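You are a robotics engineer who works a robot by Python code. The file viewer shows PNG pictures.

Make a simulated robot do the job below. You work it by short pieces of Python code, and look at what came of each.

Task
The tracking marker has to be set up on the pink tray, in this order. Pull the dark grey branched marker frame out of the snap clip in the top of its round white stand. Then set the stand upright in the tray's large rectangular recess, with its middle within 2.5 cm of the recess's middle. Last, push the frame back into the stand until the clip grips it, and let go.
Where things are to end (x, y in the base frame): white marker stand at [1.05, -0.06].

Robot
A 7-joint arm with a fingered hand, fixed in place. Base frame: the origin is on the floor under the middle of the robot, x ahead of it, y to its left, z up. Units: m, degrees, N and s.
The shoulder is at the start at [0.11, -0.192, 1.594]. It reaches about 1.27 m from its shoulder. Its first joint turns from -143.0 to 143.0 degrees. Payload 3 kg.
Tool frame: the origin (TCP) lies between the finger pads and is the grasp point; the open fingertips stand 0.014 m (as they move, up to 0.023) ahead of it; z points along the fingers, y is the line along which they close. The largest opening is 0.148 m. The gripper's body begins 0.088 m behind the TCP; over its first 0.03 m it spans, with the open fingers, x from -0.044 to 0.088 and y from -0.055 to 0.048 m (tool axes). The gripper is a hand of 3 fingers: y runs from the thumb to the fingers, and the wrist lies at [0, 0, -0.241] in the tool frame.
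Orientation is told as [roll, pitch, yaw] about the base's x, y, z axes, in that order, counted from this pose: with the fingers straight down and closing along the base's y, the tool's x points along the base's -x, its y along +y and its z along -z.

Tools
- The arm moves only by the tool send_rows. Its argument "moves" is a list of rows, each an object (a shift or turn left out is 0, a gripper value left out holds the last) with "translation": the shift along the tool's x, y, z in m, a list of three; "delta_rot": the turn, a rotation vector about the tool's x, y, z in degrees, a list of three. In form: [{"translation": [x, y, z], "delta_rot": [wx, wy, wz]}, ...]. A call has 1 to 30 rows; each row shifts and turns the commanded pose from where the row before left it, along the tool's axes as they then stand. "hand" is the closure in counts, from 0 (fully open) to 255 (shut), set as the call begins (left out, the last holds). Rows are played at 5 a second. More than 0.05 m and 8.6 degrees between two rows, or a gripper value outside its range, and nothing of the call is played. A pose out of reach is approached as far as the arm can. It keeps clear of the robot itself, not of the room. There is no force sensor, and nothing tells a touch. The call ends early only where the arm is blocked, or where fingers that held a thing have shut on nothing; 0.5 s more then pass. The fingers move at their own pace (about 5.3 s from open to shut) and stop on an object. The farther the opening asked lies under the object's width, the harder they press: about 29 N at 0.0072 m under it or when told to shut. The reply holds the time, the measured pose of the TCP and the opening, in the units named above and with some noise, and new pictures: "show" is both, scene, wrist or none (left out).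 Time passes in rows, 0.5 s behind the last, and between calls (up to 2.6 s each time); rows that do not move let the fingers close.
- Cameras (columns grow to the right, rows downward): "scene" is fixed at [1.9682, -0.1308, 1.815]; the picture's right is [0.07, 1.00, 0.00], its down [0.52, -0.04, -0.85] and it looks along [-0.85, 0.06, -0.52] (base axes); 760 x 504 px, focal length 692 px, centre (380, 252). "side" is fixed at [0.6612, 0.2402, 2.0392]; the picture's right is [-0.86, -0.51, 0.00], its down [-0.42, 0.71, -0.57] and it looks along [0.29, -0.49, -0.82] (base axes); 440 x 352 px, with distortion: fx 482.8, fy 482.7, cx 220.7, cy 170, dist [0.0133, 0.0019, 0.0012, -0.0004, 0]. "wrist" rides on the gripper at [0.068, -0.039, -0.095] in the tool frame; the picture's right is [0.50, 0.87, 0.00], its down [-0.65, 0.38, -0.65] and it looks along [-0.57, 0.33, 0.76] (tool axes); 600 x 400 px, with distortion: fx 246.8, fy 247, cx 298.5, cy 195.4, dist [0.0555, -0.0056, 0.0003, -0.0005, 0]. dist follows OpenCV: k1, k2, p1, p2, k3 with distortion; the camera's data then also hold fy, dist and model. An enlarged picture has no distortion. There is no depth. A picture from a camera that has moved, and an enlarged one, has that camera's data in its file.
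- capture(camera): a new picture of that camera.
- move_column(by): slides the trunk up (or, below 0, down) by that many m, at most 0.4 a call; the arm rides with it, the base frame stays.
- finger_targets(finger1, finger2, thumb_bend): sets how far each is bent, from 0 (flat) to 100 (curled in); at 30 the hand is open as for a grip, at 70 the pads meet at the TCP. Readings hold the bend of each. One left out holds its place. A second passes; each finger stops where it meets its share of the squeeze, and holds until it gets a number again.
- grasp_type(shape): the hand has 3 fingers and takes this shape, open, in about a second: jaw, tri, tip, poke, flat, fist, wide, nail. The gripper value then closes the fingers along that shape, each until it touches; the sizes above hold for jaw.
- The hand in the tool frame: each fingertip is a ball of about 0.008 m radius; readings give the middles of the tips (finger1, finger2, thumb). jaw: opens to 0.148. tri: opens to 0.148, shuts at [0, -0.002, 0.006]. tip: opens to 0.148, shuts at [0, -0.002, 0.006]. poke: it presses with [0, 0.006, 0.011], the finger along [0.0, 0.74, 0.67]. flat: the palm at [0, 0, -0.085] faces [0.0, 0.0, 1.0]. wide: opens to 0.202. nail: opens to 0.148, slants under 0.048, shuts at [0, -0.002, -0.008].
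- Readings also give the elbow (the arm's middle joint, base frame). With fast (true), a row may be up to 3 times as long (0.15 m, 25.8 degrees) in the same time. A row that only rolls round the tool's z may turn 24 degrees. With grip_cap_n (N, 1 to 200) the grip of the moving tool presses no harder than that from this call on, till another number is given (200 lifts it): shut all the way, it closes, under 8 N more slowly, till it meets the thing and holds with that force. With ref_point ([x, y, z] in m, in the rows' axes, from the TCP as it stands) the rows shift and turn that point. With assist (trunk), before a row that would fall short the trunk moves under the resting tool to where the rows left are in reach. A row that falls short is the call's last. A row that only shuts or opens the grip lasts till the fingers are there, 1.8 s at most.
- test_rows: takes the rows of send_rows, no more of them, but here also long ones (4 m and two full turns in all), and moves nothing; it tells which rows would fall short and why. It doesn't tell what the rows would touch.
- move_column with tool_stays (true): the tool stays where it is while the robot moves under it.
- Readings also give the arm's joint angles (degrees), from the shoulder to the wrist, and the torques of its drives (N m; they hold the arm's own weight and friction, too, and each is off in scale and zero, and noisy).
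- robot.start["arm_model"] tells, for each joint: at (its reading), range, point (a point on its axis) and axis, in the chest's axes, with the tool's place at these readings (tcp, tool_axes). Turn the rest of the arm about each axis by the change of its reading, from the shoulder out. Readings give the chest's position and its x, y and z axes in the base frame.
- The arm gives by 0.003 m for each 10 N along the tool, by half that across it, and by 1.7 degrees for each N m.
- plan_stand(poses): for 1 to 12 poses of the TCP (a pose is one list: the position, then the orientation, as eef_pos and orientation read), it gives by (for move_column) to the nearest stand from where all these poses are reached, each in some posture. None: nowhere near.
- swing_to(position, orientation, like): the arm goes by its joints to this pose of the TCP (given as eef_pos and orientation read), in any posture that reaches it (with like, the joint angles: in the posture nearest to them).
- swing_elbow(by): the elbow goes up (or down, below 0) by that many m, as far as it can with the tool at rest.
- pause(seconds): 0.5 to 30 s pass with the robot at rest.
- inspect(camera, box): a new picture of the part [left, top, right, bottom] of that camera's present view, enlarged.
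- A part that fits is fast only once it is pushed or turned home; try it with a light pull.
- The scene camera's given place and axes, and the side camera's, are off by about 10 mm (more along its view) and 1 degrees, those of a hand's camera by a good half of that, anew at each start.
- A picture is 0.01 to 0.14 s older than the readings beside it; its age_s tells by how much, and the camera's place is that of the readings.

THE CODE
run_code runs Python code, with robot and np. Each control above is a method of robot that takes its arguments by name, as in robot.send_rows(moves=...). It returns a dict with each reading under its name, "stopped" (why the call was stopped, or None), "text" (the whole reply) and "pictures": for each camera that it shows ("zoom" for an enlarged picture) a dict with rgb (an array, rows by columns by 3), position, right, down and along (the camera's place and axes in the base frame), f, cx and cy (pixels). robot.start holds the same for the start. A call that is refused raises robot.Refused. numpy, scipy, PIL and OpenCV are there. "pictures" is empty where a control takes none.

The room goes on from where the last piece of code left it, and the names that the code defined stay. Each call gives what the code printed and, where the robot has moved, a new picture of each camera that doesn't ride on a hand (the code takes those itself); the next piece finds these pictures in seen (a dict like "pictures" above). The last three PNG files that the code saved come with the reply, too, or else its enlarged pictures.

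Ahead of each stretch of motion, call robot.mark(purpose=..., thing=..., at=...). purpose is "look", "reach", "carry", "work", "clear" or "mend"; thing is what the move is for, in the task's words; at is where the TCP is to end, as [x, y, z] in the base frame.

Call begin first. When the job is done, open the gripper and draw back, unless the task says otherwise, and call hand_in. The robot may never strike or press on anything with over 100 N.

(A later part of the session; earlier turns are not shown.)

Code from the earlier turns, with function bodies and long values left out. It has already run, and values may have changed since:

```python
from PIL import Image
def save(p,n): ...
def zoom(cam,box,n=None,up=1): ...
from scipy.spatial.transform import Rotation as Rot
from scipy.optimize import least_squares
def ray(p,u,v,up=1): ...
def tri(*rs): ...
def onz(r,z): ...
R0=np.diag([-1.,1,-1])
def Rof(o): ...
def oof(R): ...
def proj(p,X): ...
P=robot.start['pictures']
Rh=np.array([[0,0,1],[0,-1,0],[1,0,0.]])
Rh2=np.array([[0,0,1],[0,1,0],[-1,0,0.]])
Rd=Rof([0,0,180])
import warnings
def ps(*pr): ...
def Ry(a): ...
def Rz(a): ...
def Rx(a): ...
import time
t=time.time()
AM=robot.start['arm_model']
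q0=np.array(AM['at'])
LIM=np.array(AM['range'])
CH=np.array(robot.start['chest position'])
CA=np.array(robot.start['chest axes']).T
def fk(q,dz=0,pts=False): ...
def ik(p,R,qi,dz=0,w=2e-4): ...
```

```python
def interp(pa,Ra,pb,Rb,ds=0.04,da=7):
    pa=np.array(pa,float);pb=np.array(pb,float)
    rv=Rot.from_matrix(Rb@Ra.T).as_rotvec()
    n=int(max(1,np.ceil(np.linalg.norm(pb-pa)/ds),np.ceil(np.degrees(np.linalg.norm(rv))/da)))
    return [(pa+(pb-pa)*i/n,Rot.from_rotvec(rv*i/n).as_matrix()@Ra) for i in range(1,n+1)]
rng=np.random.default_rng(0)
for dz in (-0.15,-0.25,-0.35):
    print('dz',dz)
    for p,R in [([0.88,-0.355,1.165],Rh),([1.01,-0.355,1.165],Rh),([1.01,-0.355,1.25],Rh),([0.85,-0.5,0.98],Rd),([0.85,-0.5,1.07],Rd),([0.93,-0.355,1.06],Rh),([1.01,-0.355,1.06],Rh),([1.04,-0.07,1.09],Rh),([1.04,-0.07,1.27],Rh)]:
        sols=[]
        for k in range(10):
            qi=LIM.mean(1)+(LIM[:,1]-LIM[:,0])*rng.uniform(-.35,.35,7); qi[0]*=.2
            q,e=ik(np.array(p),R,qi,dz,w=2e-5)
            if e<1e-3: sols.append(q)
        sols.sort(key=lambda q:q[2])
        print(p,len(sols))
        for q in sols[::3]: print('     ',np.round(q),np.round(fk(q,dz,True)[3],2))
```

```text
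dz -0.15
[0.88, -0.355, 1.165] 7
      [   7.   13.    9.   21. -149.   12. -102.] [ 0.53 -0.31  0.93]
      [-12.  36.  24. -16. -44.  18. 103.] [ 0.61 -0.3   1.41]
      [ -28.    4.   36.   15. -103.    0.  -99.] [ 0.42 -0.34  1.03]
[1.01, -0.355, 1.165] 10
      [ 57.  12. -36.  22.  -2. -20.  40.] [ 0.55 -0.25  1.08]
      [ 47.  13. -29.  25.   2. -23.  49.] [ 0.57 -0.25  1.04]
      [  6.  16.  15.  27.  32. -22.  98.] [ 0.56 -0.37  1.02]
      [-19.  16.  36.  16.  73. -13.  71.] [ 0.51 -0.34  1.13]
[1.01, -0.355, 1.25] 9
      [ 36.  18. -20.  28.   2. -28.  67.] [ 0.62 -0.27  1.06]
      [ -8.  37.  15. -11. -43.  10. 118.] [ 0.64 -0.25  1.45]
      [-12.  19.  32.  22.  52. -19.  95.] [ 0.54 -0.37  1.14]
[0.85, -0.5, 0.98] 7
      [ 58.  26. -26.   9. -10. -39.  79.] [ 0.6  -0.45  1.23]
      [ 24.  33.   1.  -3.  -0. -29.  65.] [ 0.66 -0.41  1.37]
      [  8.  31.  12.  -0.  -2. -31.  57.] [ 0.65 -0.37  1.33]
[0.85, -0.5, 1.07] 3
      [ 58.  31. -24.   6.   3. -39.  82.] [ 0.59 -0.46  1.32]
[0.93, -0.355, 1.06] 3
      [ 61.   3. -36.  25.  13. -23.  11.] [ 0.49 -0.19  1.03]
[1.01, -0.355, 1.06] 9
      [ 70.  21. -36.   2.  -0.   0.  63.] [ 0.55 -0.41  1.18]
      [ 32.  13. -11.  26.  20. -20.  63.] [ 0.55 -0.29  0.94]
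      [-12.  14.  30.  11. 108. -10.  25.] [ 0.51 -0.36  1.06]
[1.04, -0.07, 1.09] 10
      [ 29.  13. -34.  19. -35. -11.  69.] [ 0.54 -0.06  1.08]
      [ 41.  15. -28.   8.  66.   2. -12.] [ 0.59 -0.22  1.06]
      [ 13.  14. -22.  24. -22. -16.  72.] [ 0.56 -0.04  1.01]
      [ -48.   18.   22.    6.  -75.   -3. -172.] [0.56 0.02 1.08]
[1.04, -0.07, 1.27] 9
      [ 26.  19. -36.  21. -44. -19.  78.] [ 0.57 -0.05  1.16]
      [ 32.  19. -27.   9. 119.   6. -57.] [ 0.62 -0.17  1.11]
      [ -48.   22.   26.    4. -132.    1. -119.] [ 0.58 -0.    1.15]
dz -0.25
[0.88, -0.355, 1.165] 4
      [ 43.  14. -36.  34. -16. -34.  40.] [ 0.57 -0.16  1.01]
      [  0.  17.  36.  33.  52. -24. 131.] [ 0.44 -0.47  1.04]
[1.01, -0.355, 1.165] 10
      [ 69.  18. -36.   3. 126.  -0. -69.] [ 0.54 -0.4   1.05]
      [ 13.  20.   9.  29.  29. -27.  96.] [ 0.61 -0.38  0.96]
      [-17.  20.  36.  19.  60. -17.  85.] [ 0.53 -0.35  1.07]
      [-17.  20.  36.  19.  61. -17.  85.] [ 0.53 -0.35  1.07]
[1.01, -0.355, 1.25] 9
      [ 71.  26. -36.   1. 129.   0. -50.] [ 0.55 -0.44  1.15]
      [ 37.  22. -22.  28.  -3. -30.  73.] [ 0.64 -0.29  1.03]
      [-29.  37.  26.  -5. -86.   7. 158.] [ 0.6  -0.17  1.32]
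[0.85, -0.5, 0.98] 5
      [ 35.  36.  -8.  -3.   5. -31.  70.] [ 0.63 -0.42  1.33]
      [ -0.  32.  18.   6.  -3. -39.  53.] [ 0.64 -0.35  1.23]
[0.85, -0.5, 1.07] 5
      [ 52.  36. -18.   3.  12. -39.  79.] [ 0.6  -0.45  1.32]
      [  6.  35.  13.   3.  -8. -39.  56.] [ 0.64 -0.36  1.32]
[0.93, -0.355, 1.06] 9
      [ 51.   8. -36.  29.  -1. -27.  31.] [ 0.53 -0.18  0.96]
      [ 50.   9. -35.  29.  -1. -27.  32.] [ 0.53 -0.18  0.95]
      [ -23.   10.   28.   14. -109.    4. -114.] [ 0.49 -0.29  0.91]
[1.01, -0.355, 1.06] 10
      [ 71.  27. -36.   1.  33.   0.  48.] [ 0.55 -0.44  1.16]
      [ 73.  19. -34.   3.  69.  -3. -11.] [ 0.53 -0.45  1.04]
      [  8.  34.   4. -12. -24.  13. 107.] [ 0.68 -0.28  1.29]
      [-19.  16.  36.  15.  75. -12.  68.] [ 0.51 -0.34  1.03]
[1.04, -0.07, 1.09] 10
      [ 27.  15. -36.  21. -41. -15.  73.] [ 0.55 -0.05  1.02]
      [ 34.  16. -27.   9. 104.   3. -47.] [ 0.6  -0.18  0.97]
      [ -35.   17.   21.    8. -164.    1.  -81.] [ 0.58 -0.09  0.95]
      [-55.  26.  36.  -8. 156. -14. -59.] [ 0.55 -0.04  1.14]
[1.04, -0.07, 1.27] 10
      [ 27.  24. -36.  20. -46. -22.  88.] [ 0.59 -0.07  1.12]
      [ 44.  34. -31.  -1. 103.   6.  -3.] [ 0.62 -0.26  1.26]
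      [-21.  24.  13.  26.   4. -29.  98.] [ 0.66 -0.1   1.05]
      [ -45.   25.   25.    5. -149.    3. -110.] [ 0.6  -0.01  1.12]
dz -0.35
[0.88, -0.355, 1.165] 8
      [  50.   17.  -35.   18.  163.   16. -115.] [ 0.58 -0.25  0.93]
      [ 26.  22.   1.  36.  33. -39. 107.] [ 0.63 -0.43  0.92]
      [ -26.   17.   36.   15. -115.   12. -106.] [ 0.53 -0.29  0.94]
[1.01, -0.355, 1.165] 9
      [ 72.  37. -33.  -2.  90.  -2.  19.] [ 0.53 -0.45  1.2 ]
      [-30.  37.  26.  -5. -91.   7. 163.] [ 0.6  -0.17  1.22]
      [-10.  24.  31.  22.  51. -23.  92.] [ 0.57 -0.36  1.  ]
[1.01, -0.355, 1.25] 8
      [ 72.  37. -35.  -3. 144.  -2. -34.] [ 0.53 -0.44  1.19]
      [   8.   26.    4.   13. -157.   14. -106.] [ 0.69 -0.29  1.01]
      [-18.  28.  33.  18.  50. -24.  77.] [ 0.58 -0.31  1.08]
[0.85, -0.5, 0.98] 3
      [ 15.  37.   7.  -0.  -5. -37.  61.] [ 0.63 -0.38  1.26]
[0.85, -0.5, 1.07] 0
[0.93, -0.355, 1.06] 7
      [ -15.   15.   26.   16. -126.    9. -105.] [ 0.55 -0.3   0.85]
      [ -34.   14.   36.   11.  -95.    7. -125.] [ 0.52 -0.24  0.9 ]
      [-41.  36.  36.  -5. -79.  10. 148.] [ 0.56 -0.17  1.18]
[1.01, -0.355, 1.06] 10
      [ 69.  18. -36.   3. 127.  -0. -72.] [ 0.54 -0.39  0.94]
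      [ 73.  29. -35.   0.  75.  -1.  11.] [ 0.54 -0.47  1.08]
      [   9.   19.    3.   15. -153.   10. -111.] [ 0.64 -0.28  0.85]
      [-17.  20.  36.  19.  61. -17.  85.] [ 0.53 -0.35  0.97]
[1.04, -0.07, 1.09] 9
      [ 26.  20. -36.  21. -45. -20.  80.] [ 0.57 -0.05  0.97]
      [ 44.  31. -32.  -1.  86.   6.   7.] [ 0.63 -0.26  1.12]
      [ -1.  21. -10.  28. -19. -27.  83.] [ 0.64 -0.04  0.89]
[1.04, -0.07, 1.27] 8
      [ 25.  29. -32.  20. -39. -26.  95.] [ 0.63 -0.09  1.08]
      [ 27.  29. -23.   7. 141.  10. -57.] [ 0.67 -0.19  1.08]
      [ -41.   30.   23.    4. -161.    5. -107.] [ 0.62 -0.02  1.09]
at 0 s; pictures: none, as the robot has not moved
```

```python
def rows_from(p,R,poses):
    rows=[]
    for pn,Rn in poses:
        rows.append(dict(translation=[float(a) for a in R.T@(np.array(pn)-p)],delta_rot=[float(a) for a in Rot.from_matrix(R.T@Rn).as_rotvec(degrees=True)]))
        p,R=np.array(pn),Rn
    return rows
cp=np.array(robot.start['eef_pos']); cR=Rof(robot.start['orientation'])
for nm,RH,RD in (('up',Rh,Rd),('down',Rh2,R0)):
    way=[([0.80,0.0,1.27],Ry(-45)@Rz(-90) @R0 if nm=='up' else Ry(-45)@R0),([0.90,-0.355,1.165],RH),([1.01,-0.355,1.165],RH),([1.01,-0.355,1.25],RH),([0.85,-0.5,1.07],RD),([0.85,-0.5,0.98],RD)]
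    r=robot.test_rows(moves=rows_from(cp,cR,way)); print(nm,{k:v for k,v in r.items()})
for dz in (0.1,0,-0.05,-0.1,-0.15,-0.2):
    print('dz',dz)
    for p,R in [([0.92,-0.355,1.165],Rh),([1.01,-0.355,1.165],Rh),([1.01,-0.355,1.25],Rh),([0.85,-0.5,0.98],Rd),([0.85,-0.5,1.07],Rd),([0.95,-0.355,1.06],Rh),([1.01,-0.355,1.06],Rh),([1.04,-0.07,1.09],Rh),([1.04,-0.07,1.19],Rh),([1.04,-0.07,1.27],Rh)]:
        q,e=ik(np.array(p),R,np.array([10,30,0,-10,0,10 if R is Rh else -25,85.]),dz,w=2e-5)
        print('   ',p,np.round(q),round(e,4),np.round(fk(q,dz,True)[3],2))
```

```text
up {'stopped': None, 'text': 'would fall short: row 1, 2, 3, 4, 5, 6 (row 1: joint 3, 6 at its end (1 is at the shoulder); short by 0.3 m and 78.0 degrees; another posture of the arm reaches the last pose; with assist the robot looks for a place from which the rows are in reach)\nfingertips at the last pose, as now bent (base frame): [[0.92, -0.54, 0.975], [0.778, -0.54, 0.975], [0.849, -0.417, 0.975]]', 'would fall short': 'row 1, 2, 3, 4, 5, 6 (row 1: joint 3, 6 at its end (1 is at the shoulder); short by 0.3 m and 78.0 degrees; another posture of the arm reaches the last pose; with assist the robot looks for a place from which the rows are in reach)', 'fingertips at the last pose, as now bent (base frame)': [[0.92, -0.54, 0.975], [0.778, -0.54, 0.975], [0.849, -0.417, 0.975]], 'pictures': {}}
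down {'stopped': None, 'text': 'would fall short: row 1, 2, 3, 4, 5, 6 (row 1: joint 3, 6 at its end (1 is at the shoulder); short by 0.288 m and 34.0 degrees; another posture of the arm reaches the last pose; with assist the robot looks for a place from which the rows are in reach)\nfingertips at the last pose, as now bent (base frame): [[0.778, -0.458, 0.975], [0.92, -0.458, 0.975], [0.849, -0.581, 0.975]]', 'would fall short': 'row 1, 2, 3, 4, 5, 6 (row 1: joint 3, 6 at its end (1 is at the shoulder); short by 0.288 m and 34.0 degrees; another posture of the arm reaches the last pose; with assist the robot looks for a place from which the rows are in reach)', 'fingertips at the last pose, as now bent (base frame)': [[0.778, -0.458, 0.975], [0.92, -0.458, 0.975], [0.849, -0.581, 0.975]], 'pictures': {}}
dz 0.1
    [0.92, -0.355, 1.165] [ 19.  25.  -2. -11. -16.  20.  97.] 0.0 [ 0.68 -0.33  1.42]
    [1.01, -0.355, 1.165] [ 19.  24.  -4.  -5. -17.  13. 101.] 0.0 [ 0.68 -0.31  1.4 ]
    [1.01, -0.355, 1.25] [ 18.  28.  -4.  -9. -15.  15. 100.] 0.0 [ 0.7  -0.31  1.49]
    [0.85, -0.5, 0.98] [ 29.  21.  -3.   8.  -3. -32.  66.] 0.0077 [ 0.63 -0.4   1.33]
    [0.85, -0.5, 1.07] [ 26.  27.  -1.   1.  -0. -28.  66.] 0.0 [ 0.66 -0.42  1.47]
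    [0.95, -0.355, 1.06] [ 19.  20.  -3.  -3. -19.  15. 101.] 0.0 [ 0.64 -0.31  1.31]
    [1.01, -0.355, 1.06] [ 19.  17.  -5.   4. -30.   8. 111.] 0.0 [ 0.61 -0.28  1.25]
    [1.04, -0.07, 1.09] [-3. 19. -1.  3. 14.  7. 75.] 0.0 [ 0.64 -0.12  1.29]
    [1.04, -0.07, 1.19] [-3. 25. -2. -5. 11. 12. 80.] 0.0 [ 0.69 -0.11  1.42]
    [1.04, -0.07, 1.27] [-4. 28. -1. -8. 11. 13. 81.] 0.0 [ 0.7  -0.11  1.51]
dz 0
    [0.92, -0.355, 1.165] [ 18.  29.  -2. -15. -15.  21.  97.] 0.0 [ 0.69 -0.33  1.42]
    [1.01, -0.355, 1.165] [ 18.  28.  -4.  -9. -15.  15. 100.] 0.0 [ 0.7  -0.31  1.41]
    [1.01, -0.355, 1.25] [ 18.  32.  -4. -12. -15.  14. 102.] 0.0 [ 0.69 -0.3   1.49]
    [0.85, -0.5, 0.98] [ 26.  27.  -1.   0.  -0. -27.  66.] 0.0 [ 0.66 -0.42  1.38]
    [0.85, -0.5, 1.07] [ 25.  31.  -1.  -2.   0. -28.  66.] 0.0 [ 0.66 -0.42  1.47]
    [0.95, -0.355, 1.06] [ 19.  24.  -3.  -9. -16.  18.  98.] 0.0 [ 0.68 -0.32  1.31]
    [1.01, -0.355, 1.06] [ 19.  24.  -4.  -5. -18.  13. 101.] 0.0 [ 0.68 -0.31  1.3 ]
    [1.04, -0.07, 1.09] [-3. 25. -2. -5. 11. 12. 80.] 0.0 [ 0.69 -0.11  1.32]
    [1.04, -0.07, 1.19] [-4. 29. -1. -9. 11. 13. 81.] 0.0 [ 0.7  -0.11  1.43]
    [1.04, -0.07, 1.27] [ -5.  32.  -1. -11.  11.  12.  81.] 0.0 [ 0.69 -0.11  1.5 ]
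dz -0.05
    [0.92, -0.355, 1.165] [ 18.  31.  -2. -16. -15.  21.  97.] 0.0 [ 0.69 -0.32  1.42]
    [1.01, -0.355, 1.165] [ 18.  30.  -4. -11. -15.  15. 101.] 0.0 [ 0.7  -0.31  1.41]
    [1.01, -0.355, 1.25] [ 17.  34.  -4. -13. -15.  14. 103.] 0.0 [ 0.68 -0.3   1.49]
    [0.85, -0.5, 0.98] [ 26.  29.  -1.  -1.  -0. -27.  66.] 0.0 [ 0.66 -0.42  1.38]
    [0.85, -0.5, 1.07] [ 25.  32.  -0.  -3.   0. -28.  66.] 0.0 [ 0.66 -0.41  1.46]
    [0.95, -0.355, 1.06] [ 18.  27.  -3. -11. -15.  19.  98.] 0.0 [ 0.69 -0.32  1.32]
    [1.01, -0.355, 1.06] [ 19.  26.  -4.  -7. -16.  14. 100.] 0.0 [ 0.69 -0.31  1.3 ]
    [1.04, -0.07, 1.09] [-4. 27. -1. -7. 11. 12. 81.] 0.0 [ 0.7  -0.11  1.33]
    [1.04, -0.07, 1.19] [ -4.  31.  -1. -10.  11.  12.  81.] 0.0 [ 0.7  -0.11  1.43]
    [1.04, -0.07, 1.27] [ -5.  34.  -1. -11.  11.  11.  81.] 0.0 [ 0.68 -0.11  1.5 ]
dz -0.1
    [0.92, -0.355, 1.165] [ 11.  33.   4. -17. -21.  20.  99.] 0.0 [ 0.68 -0.31  1.42]
    [1.01, -0.355, 1.165] [ 18.  32.  -4. -12. -15.  14. 102.] 0.0 [ 0.69 -0.3   1.41]
    [1.01, -0.355, 1.25] [ 17.  35.  -4. -13. -16.  13. 105.] 0.0 [ 0.67 -0.29  1.48]
    [0.85, -0.5, 0.98] [ 25.  31.  -1.  -3.   0. -28.  66.] 0.0 [ 0.66 -0.41  1.38]
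    [0.85, -0.5, 1.07] [ 25.  34.  -0.  -3.   0. -29.  65.] 0.0 [ 0.65 -0.41  1.45]
    [0.95, -0.355, 1.06] [ 18.  29.  -3. -13. -15.  19.  98.] 0.0 [ 0.69 -0.32  1.32]
    [1.01, -0.355, 1.06] [ 18.  28.  -4.  -9. -15.  15. 100.] 0.0 [ 0.7  -0.31  1.3 ]
    [1.04, -0.07, 1.09] [-4. 29. -1. -9. 11. 13. 81.] 0.0 [ 0.7  -0.11  1.33]
    [1.04, -0.07, 1.19] [ -5.  33.  -1. -11.  11.  12.  81.] 0.0 [ 0.69 -0.11  1.42]
    [1.04, -0.07, 1.27] [ -5.  36.  -0. -12.  12.  10.  80.] 0.0 [ 0.67 -0.11  1.49]
dz -0.15
    [0.92, -0.355, 1.165] [  2.  35.  11. -17. -29.  18. 102.] 0.0 [ 0.66 -0.3   1.42]
    [1.01, -0.355, 1.165] [ 17.  34.  -4. -13. -16.  13. 104.] 0.0 [ 0.68 -0.3   1.4 ]
    [1.01, -0.355, 1.25] [ -1.  37.  10. -12. -35.  11. 113.] 0.0 [ 0.65 -0.26  1.46]
    [0.85, -0.5, 0.98] [ 25.  33.  -0.  -3.   0. -28.  66.] 0.0 [ 0.66 -0.41  1.37]
    [0.85, -0.5, 1.07] [ 25.  35.  -0.  -3.   0. -31.  65.] 0.0 [ 0.64 -0.4   1.43]
    [0.95, -0.355, 1.06] [ 18.  31.  -3. -14. -15.  19.  98.] 0.0 [ 0.69 -0.32  1.32]
    [1.01, -0.355, 1.06] [ 18.  30.  -4. -11. -15.  15. 101.] 0.0 [ 0.7  -0.31  1.3 ]
    [1.04, -0.07, 1.09] [ -4.  31.  -1. -10.  11.  12.  81.] 0.0 [ 0.7  -0.11  1.33]
    [1.04, -0.07, 1.19] [ -5.  35.  -1. -12.  11.  11.  81.] 0.0 [ 0.68 -0.11  1.42]
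    [1.04, -0.07, 1.27] [-37.  37.  21.  -7. -20.   4.  95.] 0.0 [ 0.6  -0.05  1.44]
dz -0.2
    [0.92, -0.355, 1.165] [ -0.  37.  13. -17. -32.  17. 102.] 0.0072 [ 0.63 -0.3   1.41]
    [1.01, -0.355, 1.165] [ 17.  36.  -4. -13. -17.  12. 106.] 0.0 [ 0.67 -0.29  1.39]
    [1.01, -0.355, 1.25] [-24.  37.  24.  -7. -69.   8. 141.] 0.0 [ 0.61 -0.2   1.38]
    [0.85, -0.5, 0.98] [ 25.  34.  -0.  -3.   0. -30.  65.] 0.0 [ 0.65 -0.41  1.35]
    [0.85, -0.5, 1.07] [ 25.  37.  -0.  -3.   0. -33.  65.] 0.0 [ 0.63 -0.4   1.41]
    [0.95, -0.355, 1.06] [ 17.  33.  -2. -16. -15.  18.  99.] 0.0 [ 0.69 -0.31  1.31]
    [1.01, -0.355, 1.06] [ 18.  32.  -4. -12. -15.  14. 102.] 0.0 [ 0.69 -0.3   1.3 ]
    [1.04, -0.07, 1.09] [ -5.  33.  -1. -11.  11.  12.  81.] 0.0 [ 0.69 -0.11  1.32]
    [1.04, -0.07, 1.19] [ -5.  37.  -0. -12.  12.  10.  80.] 0.0 [ 0.66 -0.11  1.41]
    [1.04, -0.07, 1.27] [-46.  37.  24.  -4. -46.  -0. 121.] 0.0 [ 0.57 -0.    1.38]
at 0 s; pictures: scene, side
```

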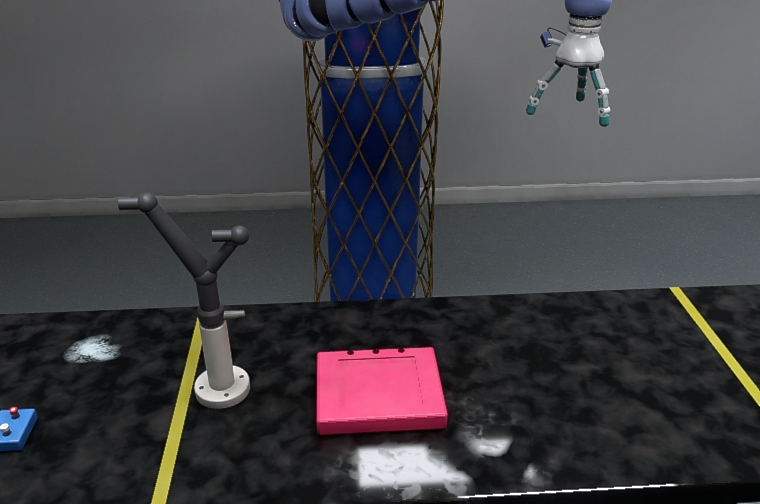

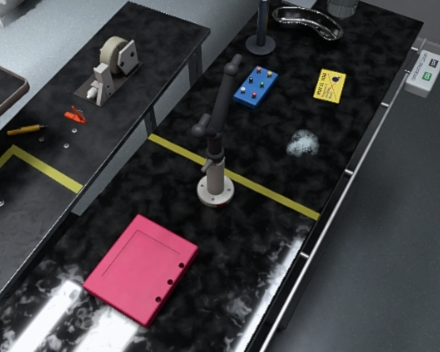

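```python
AX=np.array(AM['axis']); NS=np.round(np.linalg.norm(AX,axis=1)).astype(int); AU=AX/np.linalg.norm(AX,axis=1)[:,None]; PT=np.array(AM['point'])
# unfold sub-joints at the start posture
d=AU[0].copy(); J=[]; S=0.0797
for i in range(7):
    if NS[i]==1: J.append((i,PT[i],AU[i])); continue
    ds=[Rot.from_rotvec(AU[i]*np.radians(q0[i])*(k+1)).apply(d) for k in range(NS[i])]
    pts=[PT[i]]
    for k in range(NS[i]-2,-1,-1): pts.insert(0,pts[0]-S*ds[k])
    prev=J[-1][1]; print(i,'lead',(pts[0]-prev)@d,'off',np.linalg.norm(np.cross(pts[0]-prev,d)))
    for p in pts: J.append((i,p,AU[i]))
    d=ds[-1]
def rod(a,t):
    K=np.array([[0,-a[2],a[1]],[a[2],0,-a[0]],[-a[1],a[0],0]]); return np.eye(3)+np.sin(t)*K+(1-np.cos(t))*K@K
def fk(q,dz=0,pts=False):
    R=np.eye(3);t=np.zeros(3);out=[]
    for i,p,a in J:
        out.append(R@p+t); Ri=rod(a,np.radians(q[i]-q0[i])); t=R@(p-Ri@p)+t; R=R@Ri
    if pts: return np.array(out)@CA.T+CH+[0,0,dz]
    return CA@(R@np.array(AM['tcp'])+t)+CH+[0,0,dz], CA@R@np.array(AM['tool_axes']).T
KEY=[([0.92,-0.355,1.165],Rh),([1.01,-0.355,1.165],Rh),([1.01,-0.355,1.25],Rh),([0.85,-0.5,0.98],Rd),([0.85,-0.5,1.07],Rd),([0.95,-0.355,1.06],Rh),([1.01,-0.355,1.06],Rh),([1.04,-0.07,1.09],Rh),([1.04,-0.07,1.19],Rh),([1.04,-0.07,1.27],Rh)]
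for dz in (0,-0.1,-0.15,-0.2,-0.3):
    print('dz',dz)
    for p,R in KEY:
        q,e=ik(np.array(p),R,np.array([10,30,0,-10,0,10 if R is Rh else -25,85.]),dz,w=2e-5)
        print('   ',p,np.round(q),round(e,4),np.round(fk(q,dz,True)[9],2))
```

```text
1 lead 0.08485885927174527 off 0.00025502085299333727
2 lead 0.07947802366589919 off 0.00010028499679864889
3 lead 0.0790820301351467 off 0.00015969663314265272
5 lead 0.06764246190387457 off 0.00022146499311222063
dz 0
    [0.92, -0.355, 1.165] [ 65.  32. -36. -17.   2.  24.  95.] 0.082 [ 0.54 -0.39  1.31]
    [1.01, -0.355, 1.165] [ 56.  35. -36. -17.  16.  20.  98.] 0.0181 [ 0.57 -0.34  1.36]
    [1.01, -0.355, 1.25] [ 56.  37. -36. -16.  15.  20. 102.] 0.0537 [ 0.58 -0.34  1.39]
    [0.85, -0.5, 0.98] [ 20.  33.   2.  -9.  -1. -21.  67.] 0.0 [ 0.65 -0.42  1.42]
    [0.85, -0.5, 1.07] [ 13.  37.   7. -11.  -6. -22.  65.] 0.0 [ 0.65 -0.41  1.5 ]
    [0.95, -0.355, 1.06] [ 65.  30. -36. -17.   7.  23.  88.] 0.0111 [ 0.53 -0.37  1.27]
    [1.01, -0.355, 1.06] [ 50.  30. -27. -17.   4.  22.  90.] 0.0 [ 0.58 -0.36  1.28]
    [1.04, -0.07, 1.09] [ 21.  32. -27. -17.  36.  22.  79.] 0.0 [ 0.61 -0.11  1.31]
    [1.04, -0.07, 1.19] [ 27.  37. -36. -17.  52.  19.  81.] 0.0114 [ 0.59 -0.1   1.38]
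    [1.04, -0.07, 1.27] [ 29.  37. -36. -15.  55.  18.  74.] 0.0495 [ 0.6 -0.1  1.4]
dz -0.1
    [0.92, -0.355, 1.165] [ 63.  36. -36. -17.   1.  24. 107.] 0.1232 [ 0.55 -0.4   1.27]
    [1.01, -0.355, 1.165] [ 57.  37. -36. -16.  14.  19. 102.] 0.0607 [ 0.58 -0.35  1.29]
    [1.01, -0.355, 1.25] [ 64.  37. -36. -11.   3.  14. 107.] 0.0923 [ 0.57 -0.39  1.33]
    [0.85, -0.5, 0.98] [  7.  37.  12. -10.  -9. -23.  64.] 0.0 [ 0.65 -0.4   1.4 ]
    [0.85, -0.5, 1.07] [ -9.  37.  22.  -4. -14. -29.  57.] 0.0 [ 0.64 -0.36  1.43]
    [0.95, -0.355, 1.06] [ 62.  33. -36. -17.   7.  23.  96.] 0.06 [ 0.55 -0.37  1.22]
    [1.01, -0.355, 1.06] [ 57.  35. -36. -17.  16.  20.  97.] 0.0161 [ 0.57 -0.34  1.25]
    [1.04, -0.07, 1.09] [ 27.  37. -36. -17.  52.  19.  81.] 0.0114 [ 0.59 -0.1   1.28]
    [1.04, -0.07, 1.19] [ 30.  37. -36. -14.  56.  18.  71.] 0.0582 [ 0.6  -0.11  1.3 ]
    [1.04, -0.07, 1.27] [ 34.  37. -36.  -9.  67.  14.  52.] 0.0853 [ 0.61 -0.12  1.34]
dz -0.15
    [0.92, -0.355, 1.165] [ 63.  37. -36. -17.   3.  25. 108.] 0.1416 [ 0.56 -0.39  1.23]
    [1.01, -0.355, 1.165] [ 61.  37. -36. -13.   9.  17. 104.] 0.0811 [ 0.58 -0.37  1.26]
    [1.01, -0.355, 1.25] [  71.   21.  -36.    4. -107.    3.  172.] 0.0914 [ 0.54 -0.38  1.15]
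    [0.85, -0.5, 0.98] [ -5.  37.  20.  -7. -13. -27.  59.] 0.0 [ 0.64 -0.37  1.36]
    [0.85, -0.5, 1.07] [-10.  37.  22.  -2. -15. -32.  56.] 0.0 [ 0.63 -0.35  1.39]
    [0.95, -0.355, 1.06] [ 61.  35. -36. -17.   7.  23. 101.] 0.0812 [ 0.56 -0.37  1.2 ]
    [1.01, -0.355, 1.06] [ 55.  37. -36. -17.  16.  20. 102.] 0.0356 [ 0.58 -0.34  1.23]
    [1.04, -0.07, 1.09] [ 28.  37. -36. -16.  53.  19.  78.] 0.0353 [ 0.59 -0.1   1.24]
    [1.04, -0.07, 1.19] [ 32.  37. -36. -11.  61.  16.  61.] 0.0768 [ 0.61 -0.12  1.27]
    [1.04, -0.07, 1.27] [ 37.  37. -36.  -6.  87.  12.  28.] 0.0935 [ 0.61 -0.14  1.32]
dz -0.2
    [0.92, -0.355, 1.165] [ 67.  37. -36. -14.  -4.  22. 112.] 0.1624 [ 0.55 -0.42  1.2 ]
    [1.01, -0.355, 1.165] [ 65.  37. -36. -10.   0.  13. 109.] 0.0962 [ 0.57 -0.4   1.23]
    [1.01, -0.355, 1.25] [ 49.  14. -36.  20. -14. -17.  54.] 0.0 [ 0.54 -0.25  1.1 ]
    [0.85, -0.5, 0.98] [ -9.  37.  22.  -4. -14. -30.  57.] 0.0 [ 0.64 -0.36  1.33]
    [0.85, -0.5, 1.07] [ -9.  37.  21.  -0. -14. -35.  56.] 0.0 [ 0.63 -0.35  1.36]
    [0.95, -0.355, 1.06] [ 60.  37. -36. -17.   7.  22. 106.] 0.0999 [ 0.57 -0.37  1.18]
    [1.01, -0.355, 1.06] [ 57.  37. -36. -16.  14.  20. 102.] 0.0584 [ 0.58 -0.35  1.19]
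    [1.04, -0.07, 1.09] [ 30.  37. -36. -14.  56.  18.  71.] 0.0582 [ 0.6  -0.11  1.2 ]
    [1.04, -0.07, 1.19] [ 35.  37. -36.  -8.  73.  13.  44.] 0.0895 [ 0.61 -0.13  1.25]
    [1.04, -0.07, 1.27] [ 27.  17. -36.  17. 128.  13. -90.] 0.0 [ 0.54 -0.07  1.12]
dz -0.3
    [0.92, -0.355, 1.165] [  49.    7.  -36.   20. -144.   12.  172.] 0.1483 [ 0.49 -0.2   0.9 ]
    [1.01, -0.355, 1.165] [ 49.  15. -36.  20. -15. -18.  56.] 0.0 [ 0.54 -0.25  1.01]
    [1.01, -0.355, 1.25] [ 52.  19. -36.  19. -17. -19.  67.] 0.0 [ 0.55 -0.28  1.07]
    [0.85, -0.5, 0.98] [ -9.  37.  20.   0. -14. -36.  56.] 0.0 [ 0.63 -0.35  1.27]
    [0.85, -0.5, 1.07] [ -4.  37.  17.   3. -13. -39.  56.] 0.0197 [ 0.63 -0.35  1.3 ]
    [0.95, -0.355, 1.06] [ 66.  37. -36. -13.  -3.  19. 111.] 0.1404 [ 0.56 -0.41  1.11]
    [1.01, -0.355, 1.06] [ 65.  37. -36. -10.   1.  13. 109.] 0.095 [ 0.57 -0.39  1.13]
    [1.04, -0.07, 1.09] [ 35.  37. -36.  -8.  73.  13.  44.] 0.0895 [ 0.61 -0.13  1.15]
    [1.04, -0.07, 1.19] [ 27.  18. -36.  17. 128.  14. -89.] 0.0 [ 0.54 -0.07  1.03]
    [1.04, -0.07, 1.27] [ 30.  22. -36.  16. 129.  17. -82.] 0.0 [ 0.56 -0.09  1.09]
at 0 s; pictures: none, as the robot has not moved
```

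```python
def clear(q,dz):
    P_=fk(q,dz,True); 
    dx=np.maximum(0.70-P_[:,0],0); dzz=P_[:,2]-0.955
    return np.min(np.where(dzz>0,np.hypot(dx,dzz),dx))
def ikm(p,R,qi,dz):
    mid=LIM.mean(1); half=(LIM[:,1]-LIM[:,0])/2
    def f(q):
        a,B=fk(q,dz); return np.r_[a-p,0.3*Rot.from_matrix(B@R.T).as_rotvec(),1.5e-3*((q-mid)/half)**5]
    r=least_squares(f,np.clip(qi,LIM[:,0]+.01,LIM[:,1]-.01),bounds=(LIM[:,0],LIM[:,1]),x_scale=half,max_nfev=60)
    return r.x,np.linalg.norm(r.fun[:6])
for dz in (0.17,0.1):
    print('UP dz',dz)
    for p,R in KEY+[([0.80,-0.5,0.98],Rd),([0.83,-0.25,0.98],Rd)]:
        q,e=ikm(np.array(p),R,np.array([10,30,0,-10,0,10 if R is Rh else -25,85.]),dz)
        print('   ',p,np.round(q),round(e,4),round(clear(q,dz),3))
for dz in (0.1,0,-0.1,-0.2):
    print('DOWN dz',dz)
    for p,R in KEY:
        q,e=ikm(np.array(p),R,np.array([10,10,0,20,0,-15,85.]),dz)
        print('   ',p,np.round(q),round(e,4),round(clear(q,dz),3))
```

```text
UP dz 0.17
    [0.92, -0.355, 1.165] [ 83.  22. -36. -13. -14.  19.  74.] 0.0001 0.21
    [1.01, -0.355, 1.165] [ 58.  23. -25. -10. -14.  17.  82.] 0.0 0.21
    [1.01, -0.355, 1.25] [ 65.  28. -34. -13.   3.  18.  83.] 0.0 0.295
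    [0.85, -0.5, 0.98] [ 23.  24.   0.   0.   0. -23.  67.] 0.0199 0.212
    [0.85, -0.5, 1.07] [ 10.  26.   9.  -1.   3. -26.  63.] 0.0 0.296
    [0.95, -0.355, 1.06] [ 58.  17. -19.  -7. -31.  18.  85.] 0.0 0.105
    [1.01, -0.355, 1.06] [ 19.  18.  -2.  -3. -22.  17. 102.] 0.0 0.105
    [1.04, -0.07, 1.09] [ 2. 18. -7. -2. 13. 16. 72.] 0.0 0.135
    [1.04, -0.07, 1.19] [ 30.  24. -25. -10.  22.  20.  64.] 0.0 0.235
    [1.04, -0.07, 1.27] [ 35.  30. -33. -13.  38.  20.  67.] 0.0 0.315
    [0.8, -0.5, 0.98] [  6.  25.  12.  -3.   7. -22.  59.] 0.0 0.206
    [0.83, -0.25, 0.98] [ 32.  27. -18.  -7.  -6. -18.  98.] 0.0 0.206
UP dz 0.1
    [0.92, -0.355, 1.165] [ 69.  29. -36. -17.   2.  24.  87.] 0.032 0.18
    [1.01, -0.355, 1.165] [ 66.  26. -33. -12.  -1.  17.  81.] 0.0 0.21
    [1.01, -0.355, 1.25] [ 57.  35. -36. -17.  16.  21.  96.] 0.0119 0.287
    [0.85, -0.5, 0.98] [ 23.  26.   0.  -0.   0. -25.  67.] 0.0 0.206
    [0.85, -0.5, 1.07] [ -3.  28.  17.  -0.   4. -28.  58.] 0.0 0.296
    [0.95, -0.355, 1.06] [ 75.  19. -29. -10. -25.  17.  77.] 0.0 0.105
    [1.01, -0.355, 1.06] [ 50.  22. -19.  -9. -17.  18.  85.] 0.0 0.105
    [1.04, -0.07, 1.09] [ 25.  23. -21.  -9.  18.  19.  65.] 0.0 0.135
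    [1.04, -0.07, 1.19] [ 36.  29. -33. -12.  35.  20.  65.] 0.0 0.235
    [1.04, -0.07, 1.27] [ 28.  36. -36. -17.  50.  20.  81.] 0.0039 0.313
    [0.8, -0.5, 0.98] [ -7.  28.  21.  -4.   5. -22.  54.] 0.0 0.206
    [0.83, -0.25, 0.98] [ 38.  31. -24.  -9.   3. -18.  98.] 0.0 0.206
DOWN dz 0.1
    [0.92, -0.355, 1.165] [16.  6.  2. 22. 55. -7. 41.] 0.0 0.21
    [1.01, -0.355, 1.165] [17. 10. -1. 16. 72. -6. 17.] 0.0 0.208
    [1.01, -0.355, 1.25] [17. 10. -1. 19. 40. -8. 51.] 0.0 0.282
    [0.85, -0.5, 0.98] [ 22.  26.   0.  -0.   0. -25.  67.] 0.0 0.206
    [0.85, -0.5, 1.07] [ -3.  28.  17.  -0.   4. -28.  58.] 0.0 0.296
    [0.95, -0.355, 1.06] [ 30.   8.  -7.  14.  99.  -8. -25.] 0.0 0.105
    [1.01, -0.355, 1.06] [ 31.  12.  -9.   8. 123.  -8. -51.] 0.0 0.105
    [1.04, -0.07, 1.09] [-0. 13. -7.  9. 27.  6. 53.] 0.0 0.135
    [1.04, -0.07, 1.19] [ -2.  11.  -7.  15. -69.  -3. 147.] 0.0 0.232
    [1.04, -0.07, 1.27] [  1.  12. -11.  18. -36.  -6. 106.] 0.0 0.296
DOWN dz 0
    [0.92, -0.355, 1.165] [ 15.   6.   4.  25.  34. -11.  68.] 0.0 0.21
    [1.01, -0.355, 1.165] [16. 11. -0. 20. 37. -9. 55.] 0.0 0.199
    [1.01, -0.355, 1.25] [ 18.  12.  -2.  22.  25. -13.  66.] 0.0 0.249
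    [0.85, -0.5, 0.98] [ -4.  28.  18.  -0.   3. -28.  58.] 0.0 0.206
    [0.85, -0.5, 1.07] [-11.  30.  22.   1.  -1. -31.  56.] 0.0 0.296
    [0.95, -0.355, 1.06] [19.  7. -1. 20. 59. -7. 30.] 0.0 0.105
    [1.01, -0.355, 1.06] [17. 10. -1. 16. 75. -6. 14.] 0.0 0.104
    [1.04, -0.07, 1.09] [ -2.  11.  -7.  15. -69.  -3. 147.] 0.0 0.132
    [1.04, -0.07, 1.19] [  3.  12. -13.  18. -34.  -7. 101.] 0.0 0.215
    [1.04, -0.07, 1.27] [  0.  13. -12.  21. -27. -11.  95.] 0.0 0.26
DOWN dz -0.1
    [0.92, -0.355, 1.165] [ 14.   8.   8.  28.  29. -15.  84.] 0.0 0.21
    [1.01, -0.355, 1.165] [ 17.  12.  -2.  23.  24. -13.  68.] 0.0 0.178
    [1.01, -0.355, 1.25] [ 19.  14.  -4.  24.  18. -17.  72.] 0.0 0.207
    [0.85, -0.5, 0.98] [-11.  30.  23.   1.  -1. -31.  55.] 0.0 0.206
    [0.85, -0.5, 1.07] [-12.  33.  23.   2.  -6. -34.  55.] 0.0 0.296
    [0.95, -0.355, 1.06] [ 17.   8.   1.  24.  35. -10.  61.] 0.0 0.105
    [1.01, -0.355, 1.06] [17. 11. -1. 20. 38. -9. 53.] 0.0 0.096
    [1.04, -0.07, 1.09] [  3.  12. -12.  18. -33.  -7. 101.] 0.0 0.122
    [1.04, -0.07, 1.19] [  1.  13. -12.  21. -27. -11.  93.] 0.0 0.185
    [1.04, -0.07, 1.27] [ -4.  15.  -9.  23. -23. -15.  93.] 0.0 0.211
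DOWN dz -0.2
    [0.92, -0.355, 1.165] [ 12.  11.  13.  29.  30. -18.  95.] 0.0 0.209
    [1.01, -0.355, 1.165] [ 18.  14.  -2.  24.  18. -17.  75.] 0.0 0.147
    [1.01, -0.355, 1.25] [ 13.  16.   4.  25.  22. -20.  83.] 0.0 0.169
    [0.85, -0.5, 0.98] [-12.  33.  23.   2.  -6. -34.  55.] 0.0 0.206
    [0.85, -0.5, 1.07] [ -9.  35.  20.   3. -11. -37.  55.] 0.0 0.296
    [0.95, -0.355, 1.06] [ 18.   9.  -1.  26.  25. -15.  71.] 0.0 0.105
    [1.01, -0.355, 1.06] [ 17.  12.  -2.  23.  25. -13.  67.] 0.0 0.089
    [1.04, -0.07, 1.09] [  1.  13. -13.  21. -27. -11.  93.] 0.0 0.103
    [1.04, -0.07, 1.19] [ -2.  15. -11.  23. -24. -16.  92.] 0.0 0.152
    [1.04, -0.07, 1.27] [ -3.  18. -10.  23. -23. -19.  91.] 0.0 0.171
at 0 s; pictures: none, as the robot has not moved
```

```python
for dz in (0,-0.1):
    qpre,e=ikm(np.array([0.93,-0.362,1.165]),Rh,np.array([10,10,0,20,0,-15,85.]),dz); print(qpre,e)
    for s_ in np.linspace(0,1,11):
        q=q0+(qpre-q0)*s_; p,R=fk(q,dz); print(round(s_,1),p,R[:,2],round(clear(q,dz),3))
    N=28
    poses=[fk(q0+(qpre-q0)*i/N,0) for i in range(1,N+1)]
    rows=rows_from(cp,cR,poses)
    print(max(np.linalg.norm(r['translation']) for r in rows),max(np.linalg.norm(r['delta_rot']) for r in rows))
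    print(robot.test_rows(moves=rows)['text'])
```

```text
[ 15.2551   6.8772   3.9856  24.607   35.6463 -10.6309  66.5028] 2.623048052671011e-06
0.0 [0.6665 0.3503 1.3395] [ 0.0009  0.0003 -1.    ] 0.566
0.1 [0.7367 0.3618 1.3269] [ 0.0087  0.2526 -0.9675] 0.547
0.2 [0.8165 0.3468 1.3162] [ 0.0784  0.4622 -0.8833] 0.517
0.3 [0.8987 0.3019 1.3023] [ 0.2063  0.6045 -0.7694] 0.46
0.4 [0.9733 0.2279 1.2826] [ 0.3739  0.6655 -0.646 ] 0.402
0.5 [1.0303 0.1302 1.257 ] [ 0.5543  0.6446 -0.5265] 0.35
0.6 [1.0619 0.0177 1.2286] [ 0.7205  0.5549 -0.416 ] 0.298
0.7 [ 1.0648 -0.0983  1.2015] [ 0.8524  0.4191 -0.3126] 0.258
0.8 [ 1.0401 -0.2063  1.1802] [ 0.9409  0.2646 -0.2114] 0.238
0.9 [ 0.9928 -0.2965  1.1677] [ 0.9871  0.1181 -0.1077] 0.229
1.0 [ 0.93  -0.362  1.165] [1. 0. 0.] 0.21
0.04319235588036563 7.782466197612814
every row is in reach
fingertips at the last pose, as now bent (base frame): [[0.935, -0.402, 1.237], [0.935, -0.402, 1.095], [0.935, -0.279, 1.166]]
[ 13.5338   8.4634   8.0592  27.1372  29.6909 -14.4866  82.9881] 4.279865170713224e-06
0.0 [0.6665 0.3503 1.2395] [ 0.0009  0.0003 -1.    ] 0.466
0.1 [0.7437 0.3548 1.2381] [ 0.0264  0.247  -0.9687] 0.458
0.2 [0.8302 0.3296 1.2365] [ 0.1148  0.4439 -0.8887] 0.431
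0.3 [0.9163 0.2726 1.2303] [ 0.2576  0.5674 -0.7821] 0.376
0.4 [0.9911 0.1866 1.2178] [ 0.4324  0.6066 -0.6671] 0.322
0.5 [1.0444 0.0795 1.2005] [ 0.6105  0.5657 -0.5543] 0.274
0.6 [ 1.0699 -0.0374  1.1821] [ 0.7661  0.4629 -0.4459] 0.232
0.7 [ 1.0662 -0.1511  1.1671] [ 0.8826  0.3258 -0.3389] 0.199
0.8 [ 1.0369 -0.249   1.1589] [ 0.9556  0.1855 -0.229 ] 0.195
0.9 [ 0.9888 -0.3213  1.1587] [ 0.9909  0.0701 -0.1149] 0.201
1.0 [ 0.93  -0.362  1.165] [1. 0. 0.] 0.21
0.04366033421743734 8.229563096846274
every row is in reach
fingertips at the last pose, as now bent (base frame): [[0.935, -0.402, 1.337], [0.935, -0.402, 1.195], [0.935, -0.279, 1.266]]
at 0 s; pictures: scene, side
```

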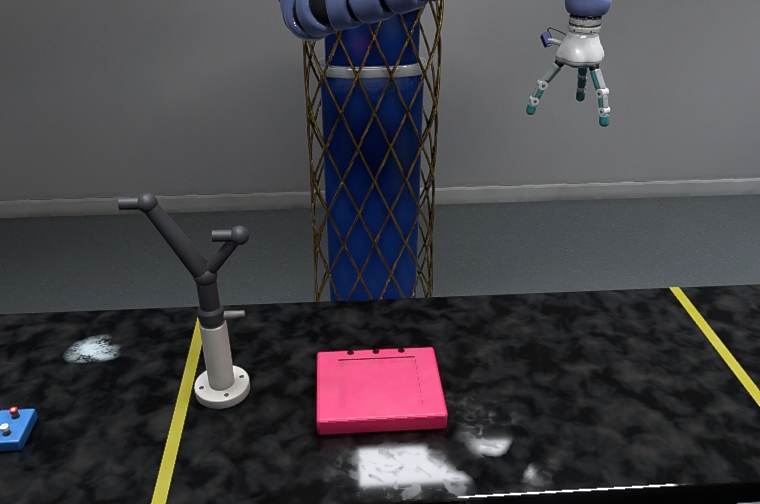

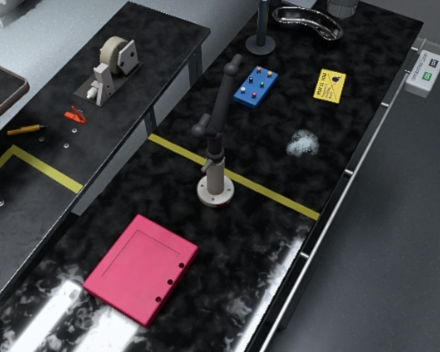

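```python
from math import comb
def bez(ps_,t):
    n=len(ps_)-1; return sum(comb(n,i)*(1-t)**(n-i)*t**i*np.array(p,float) for i,p in enumerate(ps_))
def slerp(Ra,Rb,t): return Rot.from_rotvec(Rot.from_matrix(Rb@Ra.T).as_rotvec()*t).as_matrix()@Ra
def ease(N,k=2):
    v=np.minimum(np.minimum(np.arange(1,N+1),np.arange(N,0,-1))/(k+1),1); return np.cumsum(v)/v.sum()
def track(poses,q,dz,every=3):
    for i,(p,R) in enumerate(poses):
        q,e=ikm(np.array(p),R,q,dz)
        if i%every==0 or i==len(poses)-1: print(i,np.round(p,3),np.round(R[:,2],2),np.round(q),round(e,4),round(clear(q,dz),3))
    return q
def mx(rows): return round(max(np.linalg.norm(r['translation']) for r in rows),4),round(max(np.linalg.norm(r['delta_rot']) for r in rows),2)
PRE=np.array([0.925,-0.362,1.165])
def path1(N):
    out=[]
    for t in ease(N,2):
        out.append((bez([cp,[0.92,0.25,1.29],[0.925,-0.1,1.19],PRE],t),Ry(-90*t)@Rz(-180*t)@R0))
    return out
poses=path1(28); rows=rows_from(cp,cR,poses); print(mx(rows)); print(robot.test_rows(moves=rows)['text'])
q=track(poses,q0,0)
rest=[([1.01,-0.355,1.165],Rh),([1.01,-0.355,1.25],Rh),([0.9,-0.48,1.2],Ry(45)@Rh),([0.85,-0.5,1.05],Rd),([0.85,-0.5,0.98],Rd),([0.85,-0.5,1.05],Rd),([0.94,-0.355,1.06],Rh),([1.01,-0.355,1.06],Rh),([1.01,-0.355,1.11],Rh),([1.04,-0.07,1.11],Rh),([1.04,-0.07,1.09],Rh),([0.96,-0.07,1.1],Rh),([0.85,-0.5,1.05],Rd),([1.04,-0.07,1.27],Rh),([1.04,-0.07,1.19],Rh)]
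print(robot.test_rows(moves=rows_from(cp,cR,path1(12)+rest))['text'])
```

```text
(np.float64(0.0336), np.float64(7.74))
every row is in reach
fingertips at the last pose, as now bent (base frame): [[0.93, -0.402, 1.237], [0.93, -0.402, 1.095], [0.93, -0.279, 1.166]]
0 [0.677 0.347 1.336] [ 0.02  0.   -1.  ] [ -9.  37. -22.   3.  15. -39. -29.] 0.001 0.562
3 [0.746 0.306 1.32 ] [ 0.18  0.   -0.98] [ -1.  35. -26.   5.   4. -38. -15.] 0.0 0.542
6 [0.806 0.245 1.298] [ 0.35  0.   -0.94] [ 12.  32. -33.   8. -12. -37.   0.] 0.0 0.512
9 [0.851 0.17  1.275] [ 0.52  0.   -0.86] [ -3.  21. -29.  18. -52. -38. -10.] 0.0 0.445
12 [0.883 0.085 1.251] [ 0.66  0.   -0.75] [ -7.  17. -26.  23. -57. -34.  -5.] 0.0 0.412
15 [ 0.904 -0.008  1.227] [ 0.79  0.   -0.62] [ -6.  13. -24.  27. -51. -30.   5.] 0.0 0.372
18 [ 0.917 -0.105  1.206] [ 0.89  0.   -0.46] [  1.  10. -22.  29. -36. -26.  17.] 0.0 0.335
21 [ 0.923 -0.203  1.187] [ 0.95  0.   -0.3 ] [ 11.   7. -20.  29. -16. -21.  29.] 0.0 0.286
24 [ 0.925 -0.3    1.172] [ 0.99  0.   -0.12] [ 24.   6. -17.  27.   9. -17.  37.] 0.0 0.239
27 [ 0.925 -0.362  1.165] [ 1.  0. -0.] [ 32.   6. -15.  25.  29. -14.  38.] 0.0 0.21
every row is in reach
fingertips at the last pose, as now bent (base frame): [[1.045, -0.11, 1.263], [1.045, -0.11, 1.121], [1.045, 0.013, 1.192]]
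at 0 s; pictures: scene, side
```

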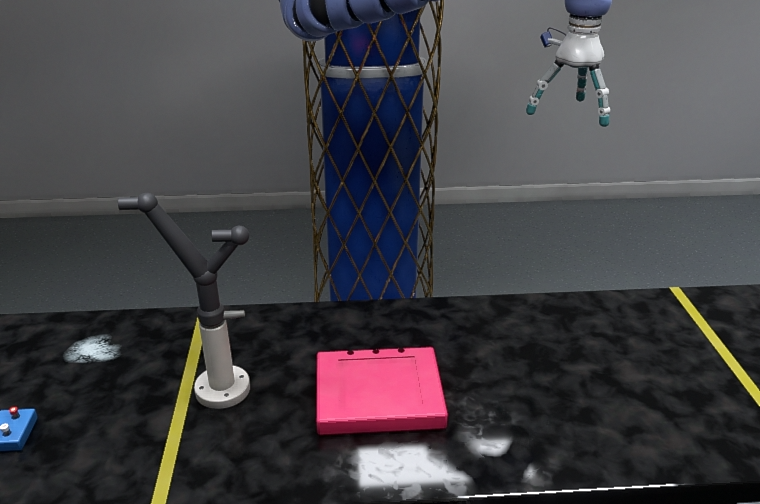

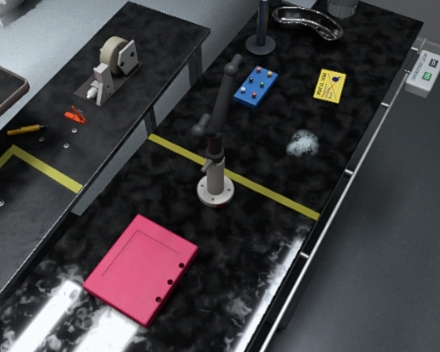

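```python
LOG=[]
def show(r):
    print({k:r.get(k) for k in ('stopped','clock','eef_pos','finger_gap','bend','fingertips','joint angles','joint torques','chest position')})
    Rm=Rof(r['orientation']); print('pos err',np.array(r['eef_pos'])-cp,'rot err',Rot.from_matrix(Rm@cR.T).as_rotvec(degrees=True))
def go(poses,**kw):
    global cp,cR,last
    rows=rows_from(cp,cR,poses)
    r=robot.send_rows(moves=rows,**kw)
    cp,cR=np.array(poses[-1][0],float),poses[-1][1]
    last=r; LOG.append((cp.copy(),cR.copy(),{k:v for k,v in r.items() if k!='pictures'})); show(r)
    if r['stopped']: print(r['text'])
    return r
robot.mark(purpose='reach',thing='dark grey branched marker frame',at=[1.01,-0.355,1.165])
r=go(poses,hand=75,show='wrist')
print(r['text'])
w1=r['pictures']['wrist']; r1=r
Image.fromarray(w1['rgb']).resize((1200,800),Image.LANCZOS).save('z1.png')
```

```text
{'stopped': None, 'clock': 8.2, 'eef_pos': [0.9249, -0.361, 1.1667], 'finger_gap': 0.1026, 'bend': [42.0, 42.0, 43.0], 'fingertips': [[0.052, 0.0293, 0.0063], [-0.0523, 0.0302, 0.0066], [-0.0004, -0.0601, 0.0049]], 'joint angles': [45.3, 3.9, -28.8, 23.2, 20.4, -16.4, 17.4], 'joint torques': [-1.0, 14.57, -5.84, 3.13, 1.86, 0.01, 0.4], 'chest position': [0.0019, -0.0021, 1.5089]}
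pos err [-0.0001  0.001   0.0017] rot err [ 0.1131 -0.1649  0.3   ]
clock: 8.2
eef_pos: [0.9249, -0.361, 1.1667]
orientation: [-145.7, 89.8, 34.6]
finger_gap: 0.1026
shape: jaw
bend: [42.0, 42.0, 43.0]
fingertips: [[0.052, 0.0293, 0.0063], [-0.0523, 0.0302, 0.0066], [-0.0004, -0.0601, 0.0049]]
joint angles: [45.3, 3.9, -28.8, 23.2, 20.4, -16.4, 17.4]
joint torques: [-1.0, 14.57, -5.84, 3.13, 1.86, 0.01, 0.4]
elbow: [0.4393, -0.1928, 1.1136]
joints allow a turn about the tool's z of: [160.0, -330.0]
trunk travel left (down, up): [-0.711, 0.179]
chest position: [0.0019, -0.0021, 1.5089]
chest axes: [[1.0, 0.0, -0.0015], [0.0, 1.0, 0.0014], [0.0015, -0.0014, 1.0]]
at 8 s; pictures: scene, side, z1.png
```

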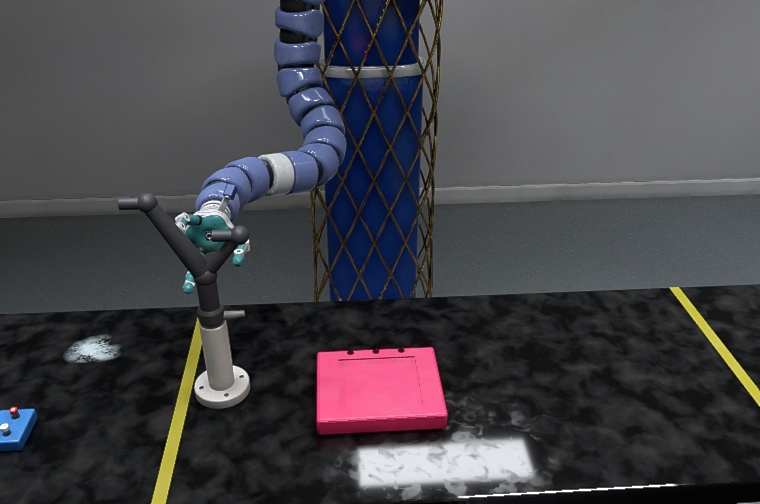

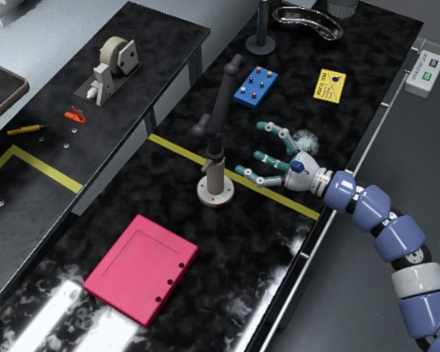

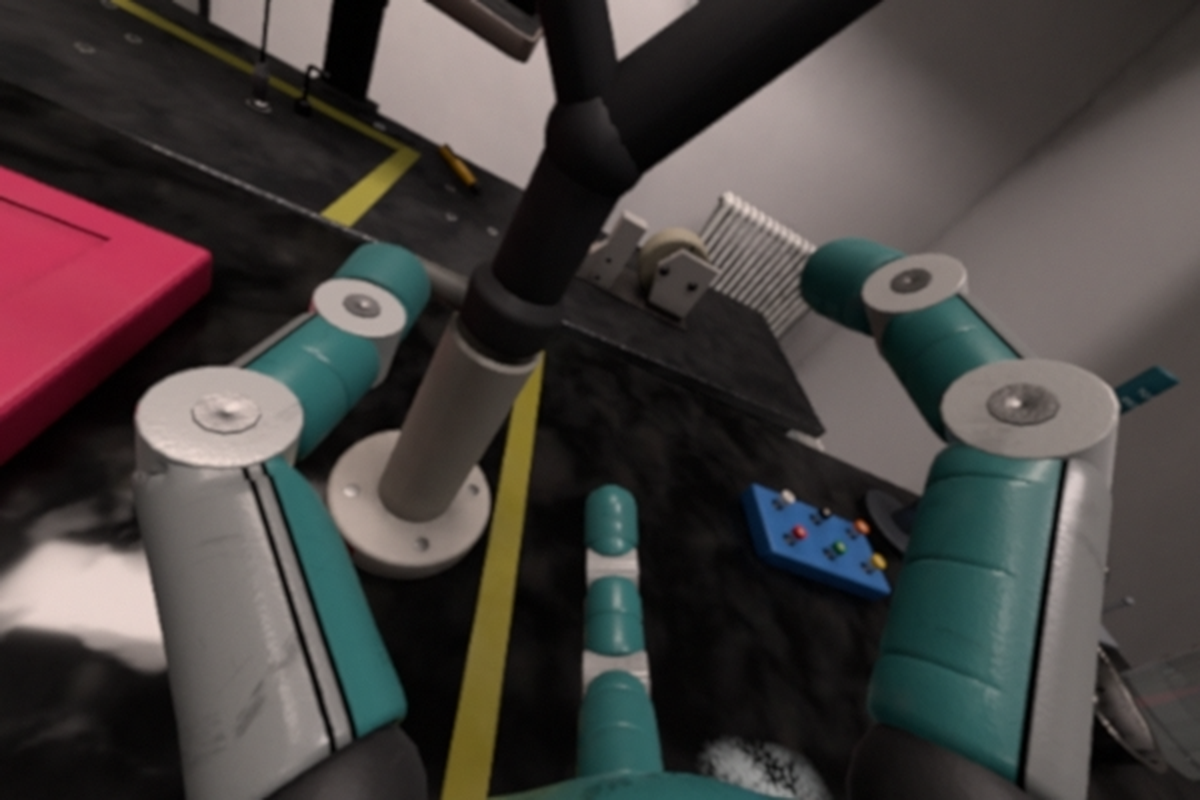

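```python
s1=zoom('scene',[150,210,277,294],'z1.png')
d1=zoom('side',[232,115,332,195],'z2.png',2)
def tips(r): return np.array(r['eef_pos'])+np.array(r['fingertips'])@Rof(r['orientation']).T
print(tips(r1)); print(proj(s1,tips(r1))); print(2*proj(d1,tips(r1)))
wz1=zoom('wrist',[110,30,500,300],'z3.png',2)
print({a:b for a,b in wz1.items() if a!='rgb'})
print(2*proj(wz1,tips(r1)))
c=robot.capture(camera='wrist'); print(c['text'],c.keys())
```

```text
[[ 0.9312 -0.3904  1.2187]
 [ 0.9318 -0.3911  1.1144]
 [ 0.9295 -0.3009  1.1664]]
[[219.809  176.695 ]
 [268.1319 480.2681]
 [556.7658 317.2136]]
[[251.2245 108.7279]
 [224.3824 352.5701]
 [ 76.2259 482.8846]]
{'position': array([ 0.8309, -0.3226,  1.2359]), 'right': array([ 0.002 , -0.8668,  0.4988]), 'down': array([-0.6506, -0.3798, -0.6576]), 'along': array([ 0.7595, -0.3232, -0.5647]), 'f': 368.4, 'cx': 290.6, 'cy': 241.3, 'age_s': 0.087}
[[925.2344 290.0141]
 [576.4461 659.8691]
 [214.565  298.8206]]
taken dict_keys(['stopped', 'text', 'taken', 'pictures'])
at 8 s; pictures: z1.png, z2.png, z3.png
```

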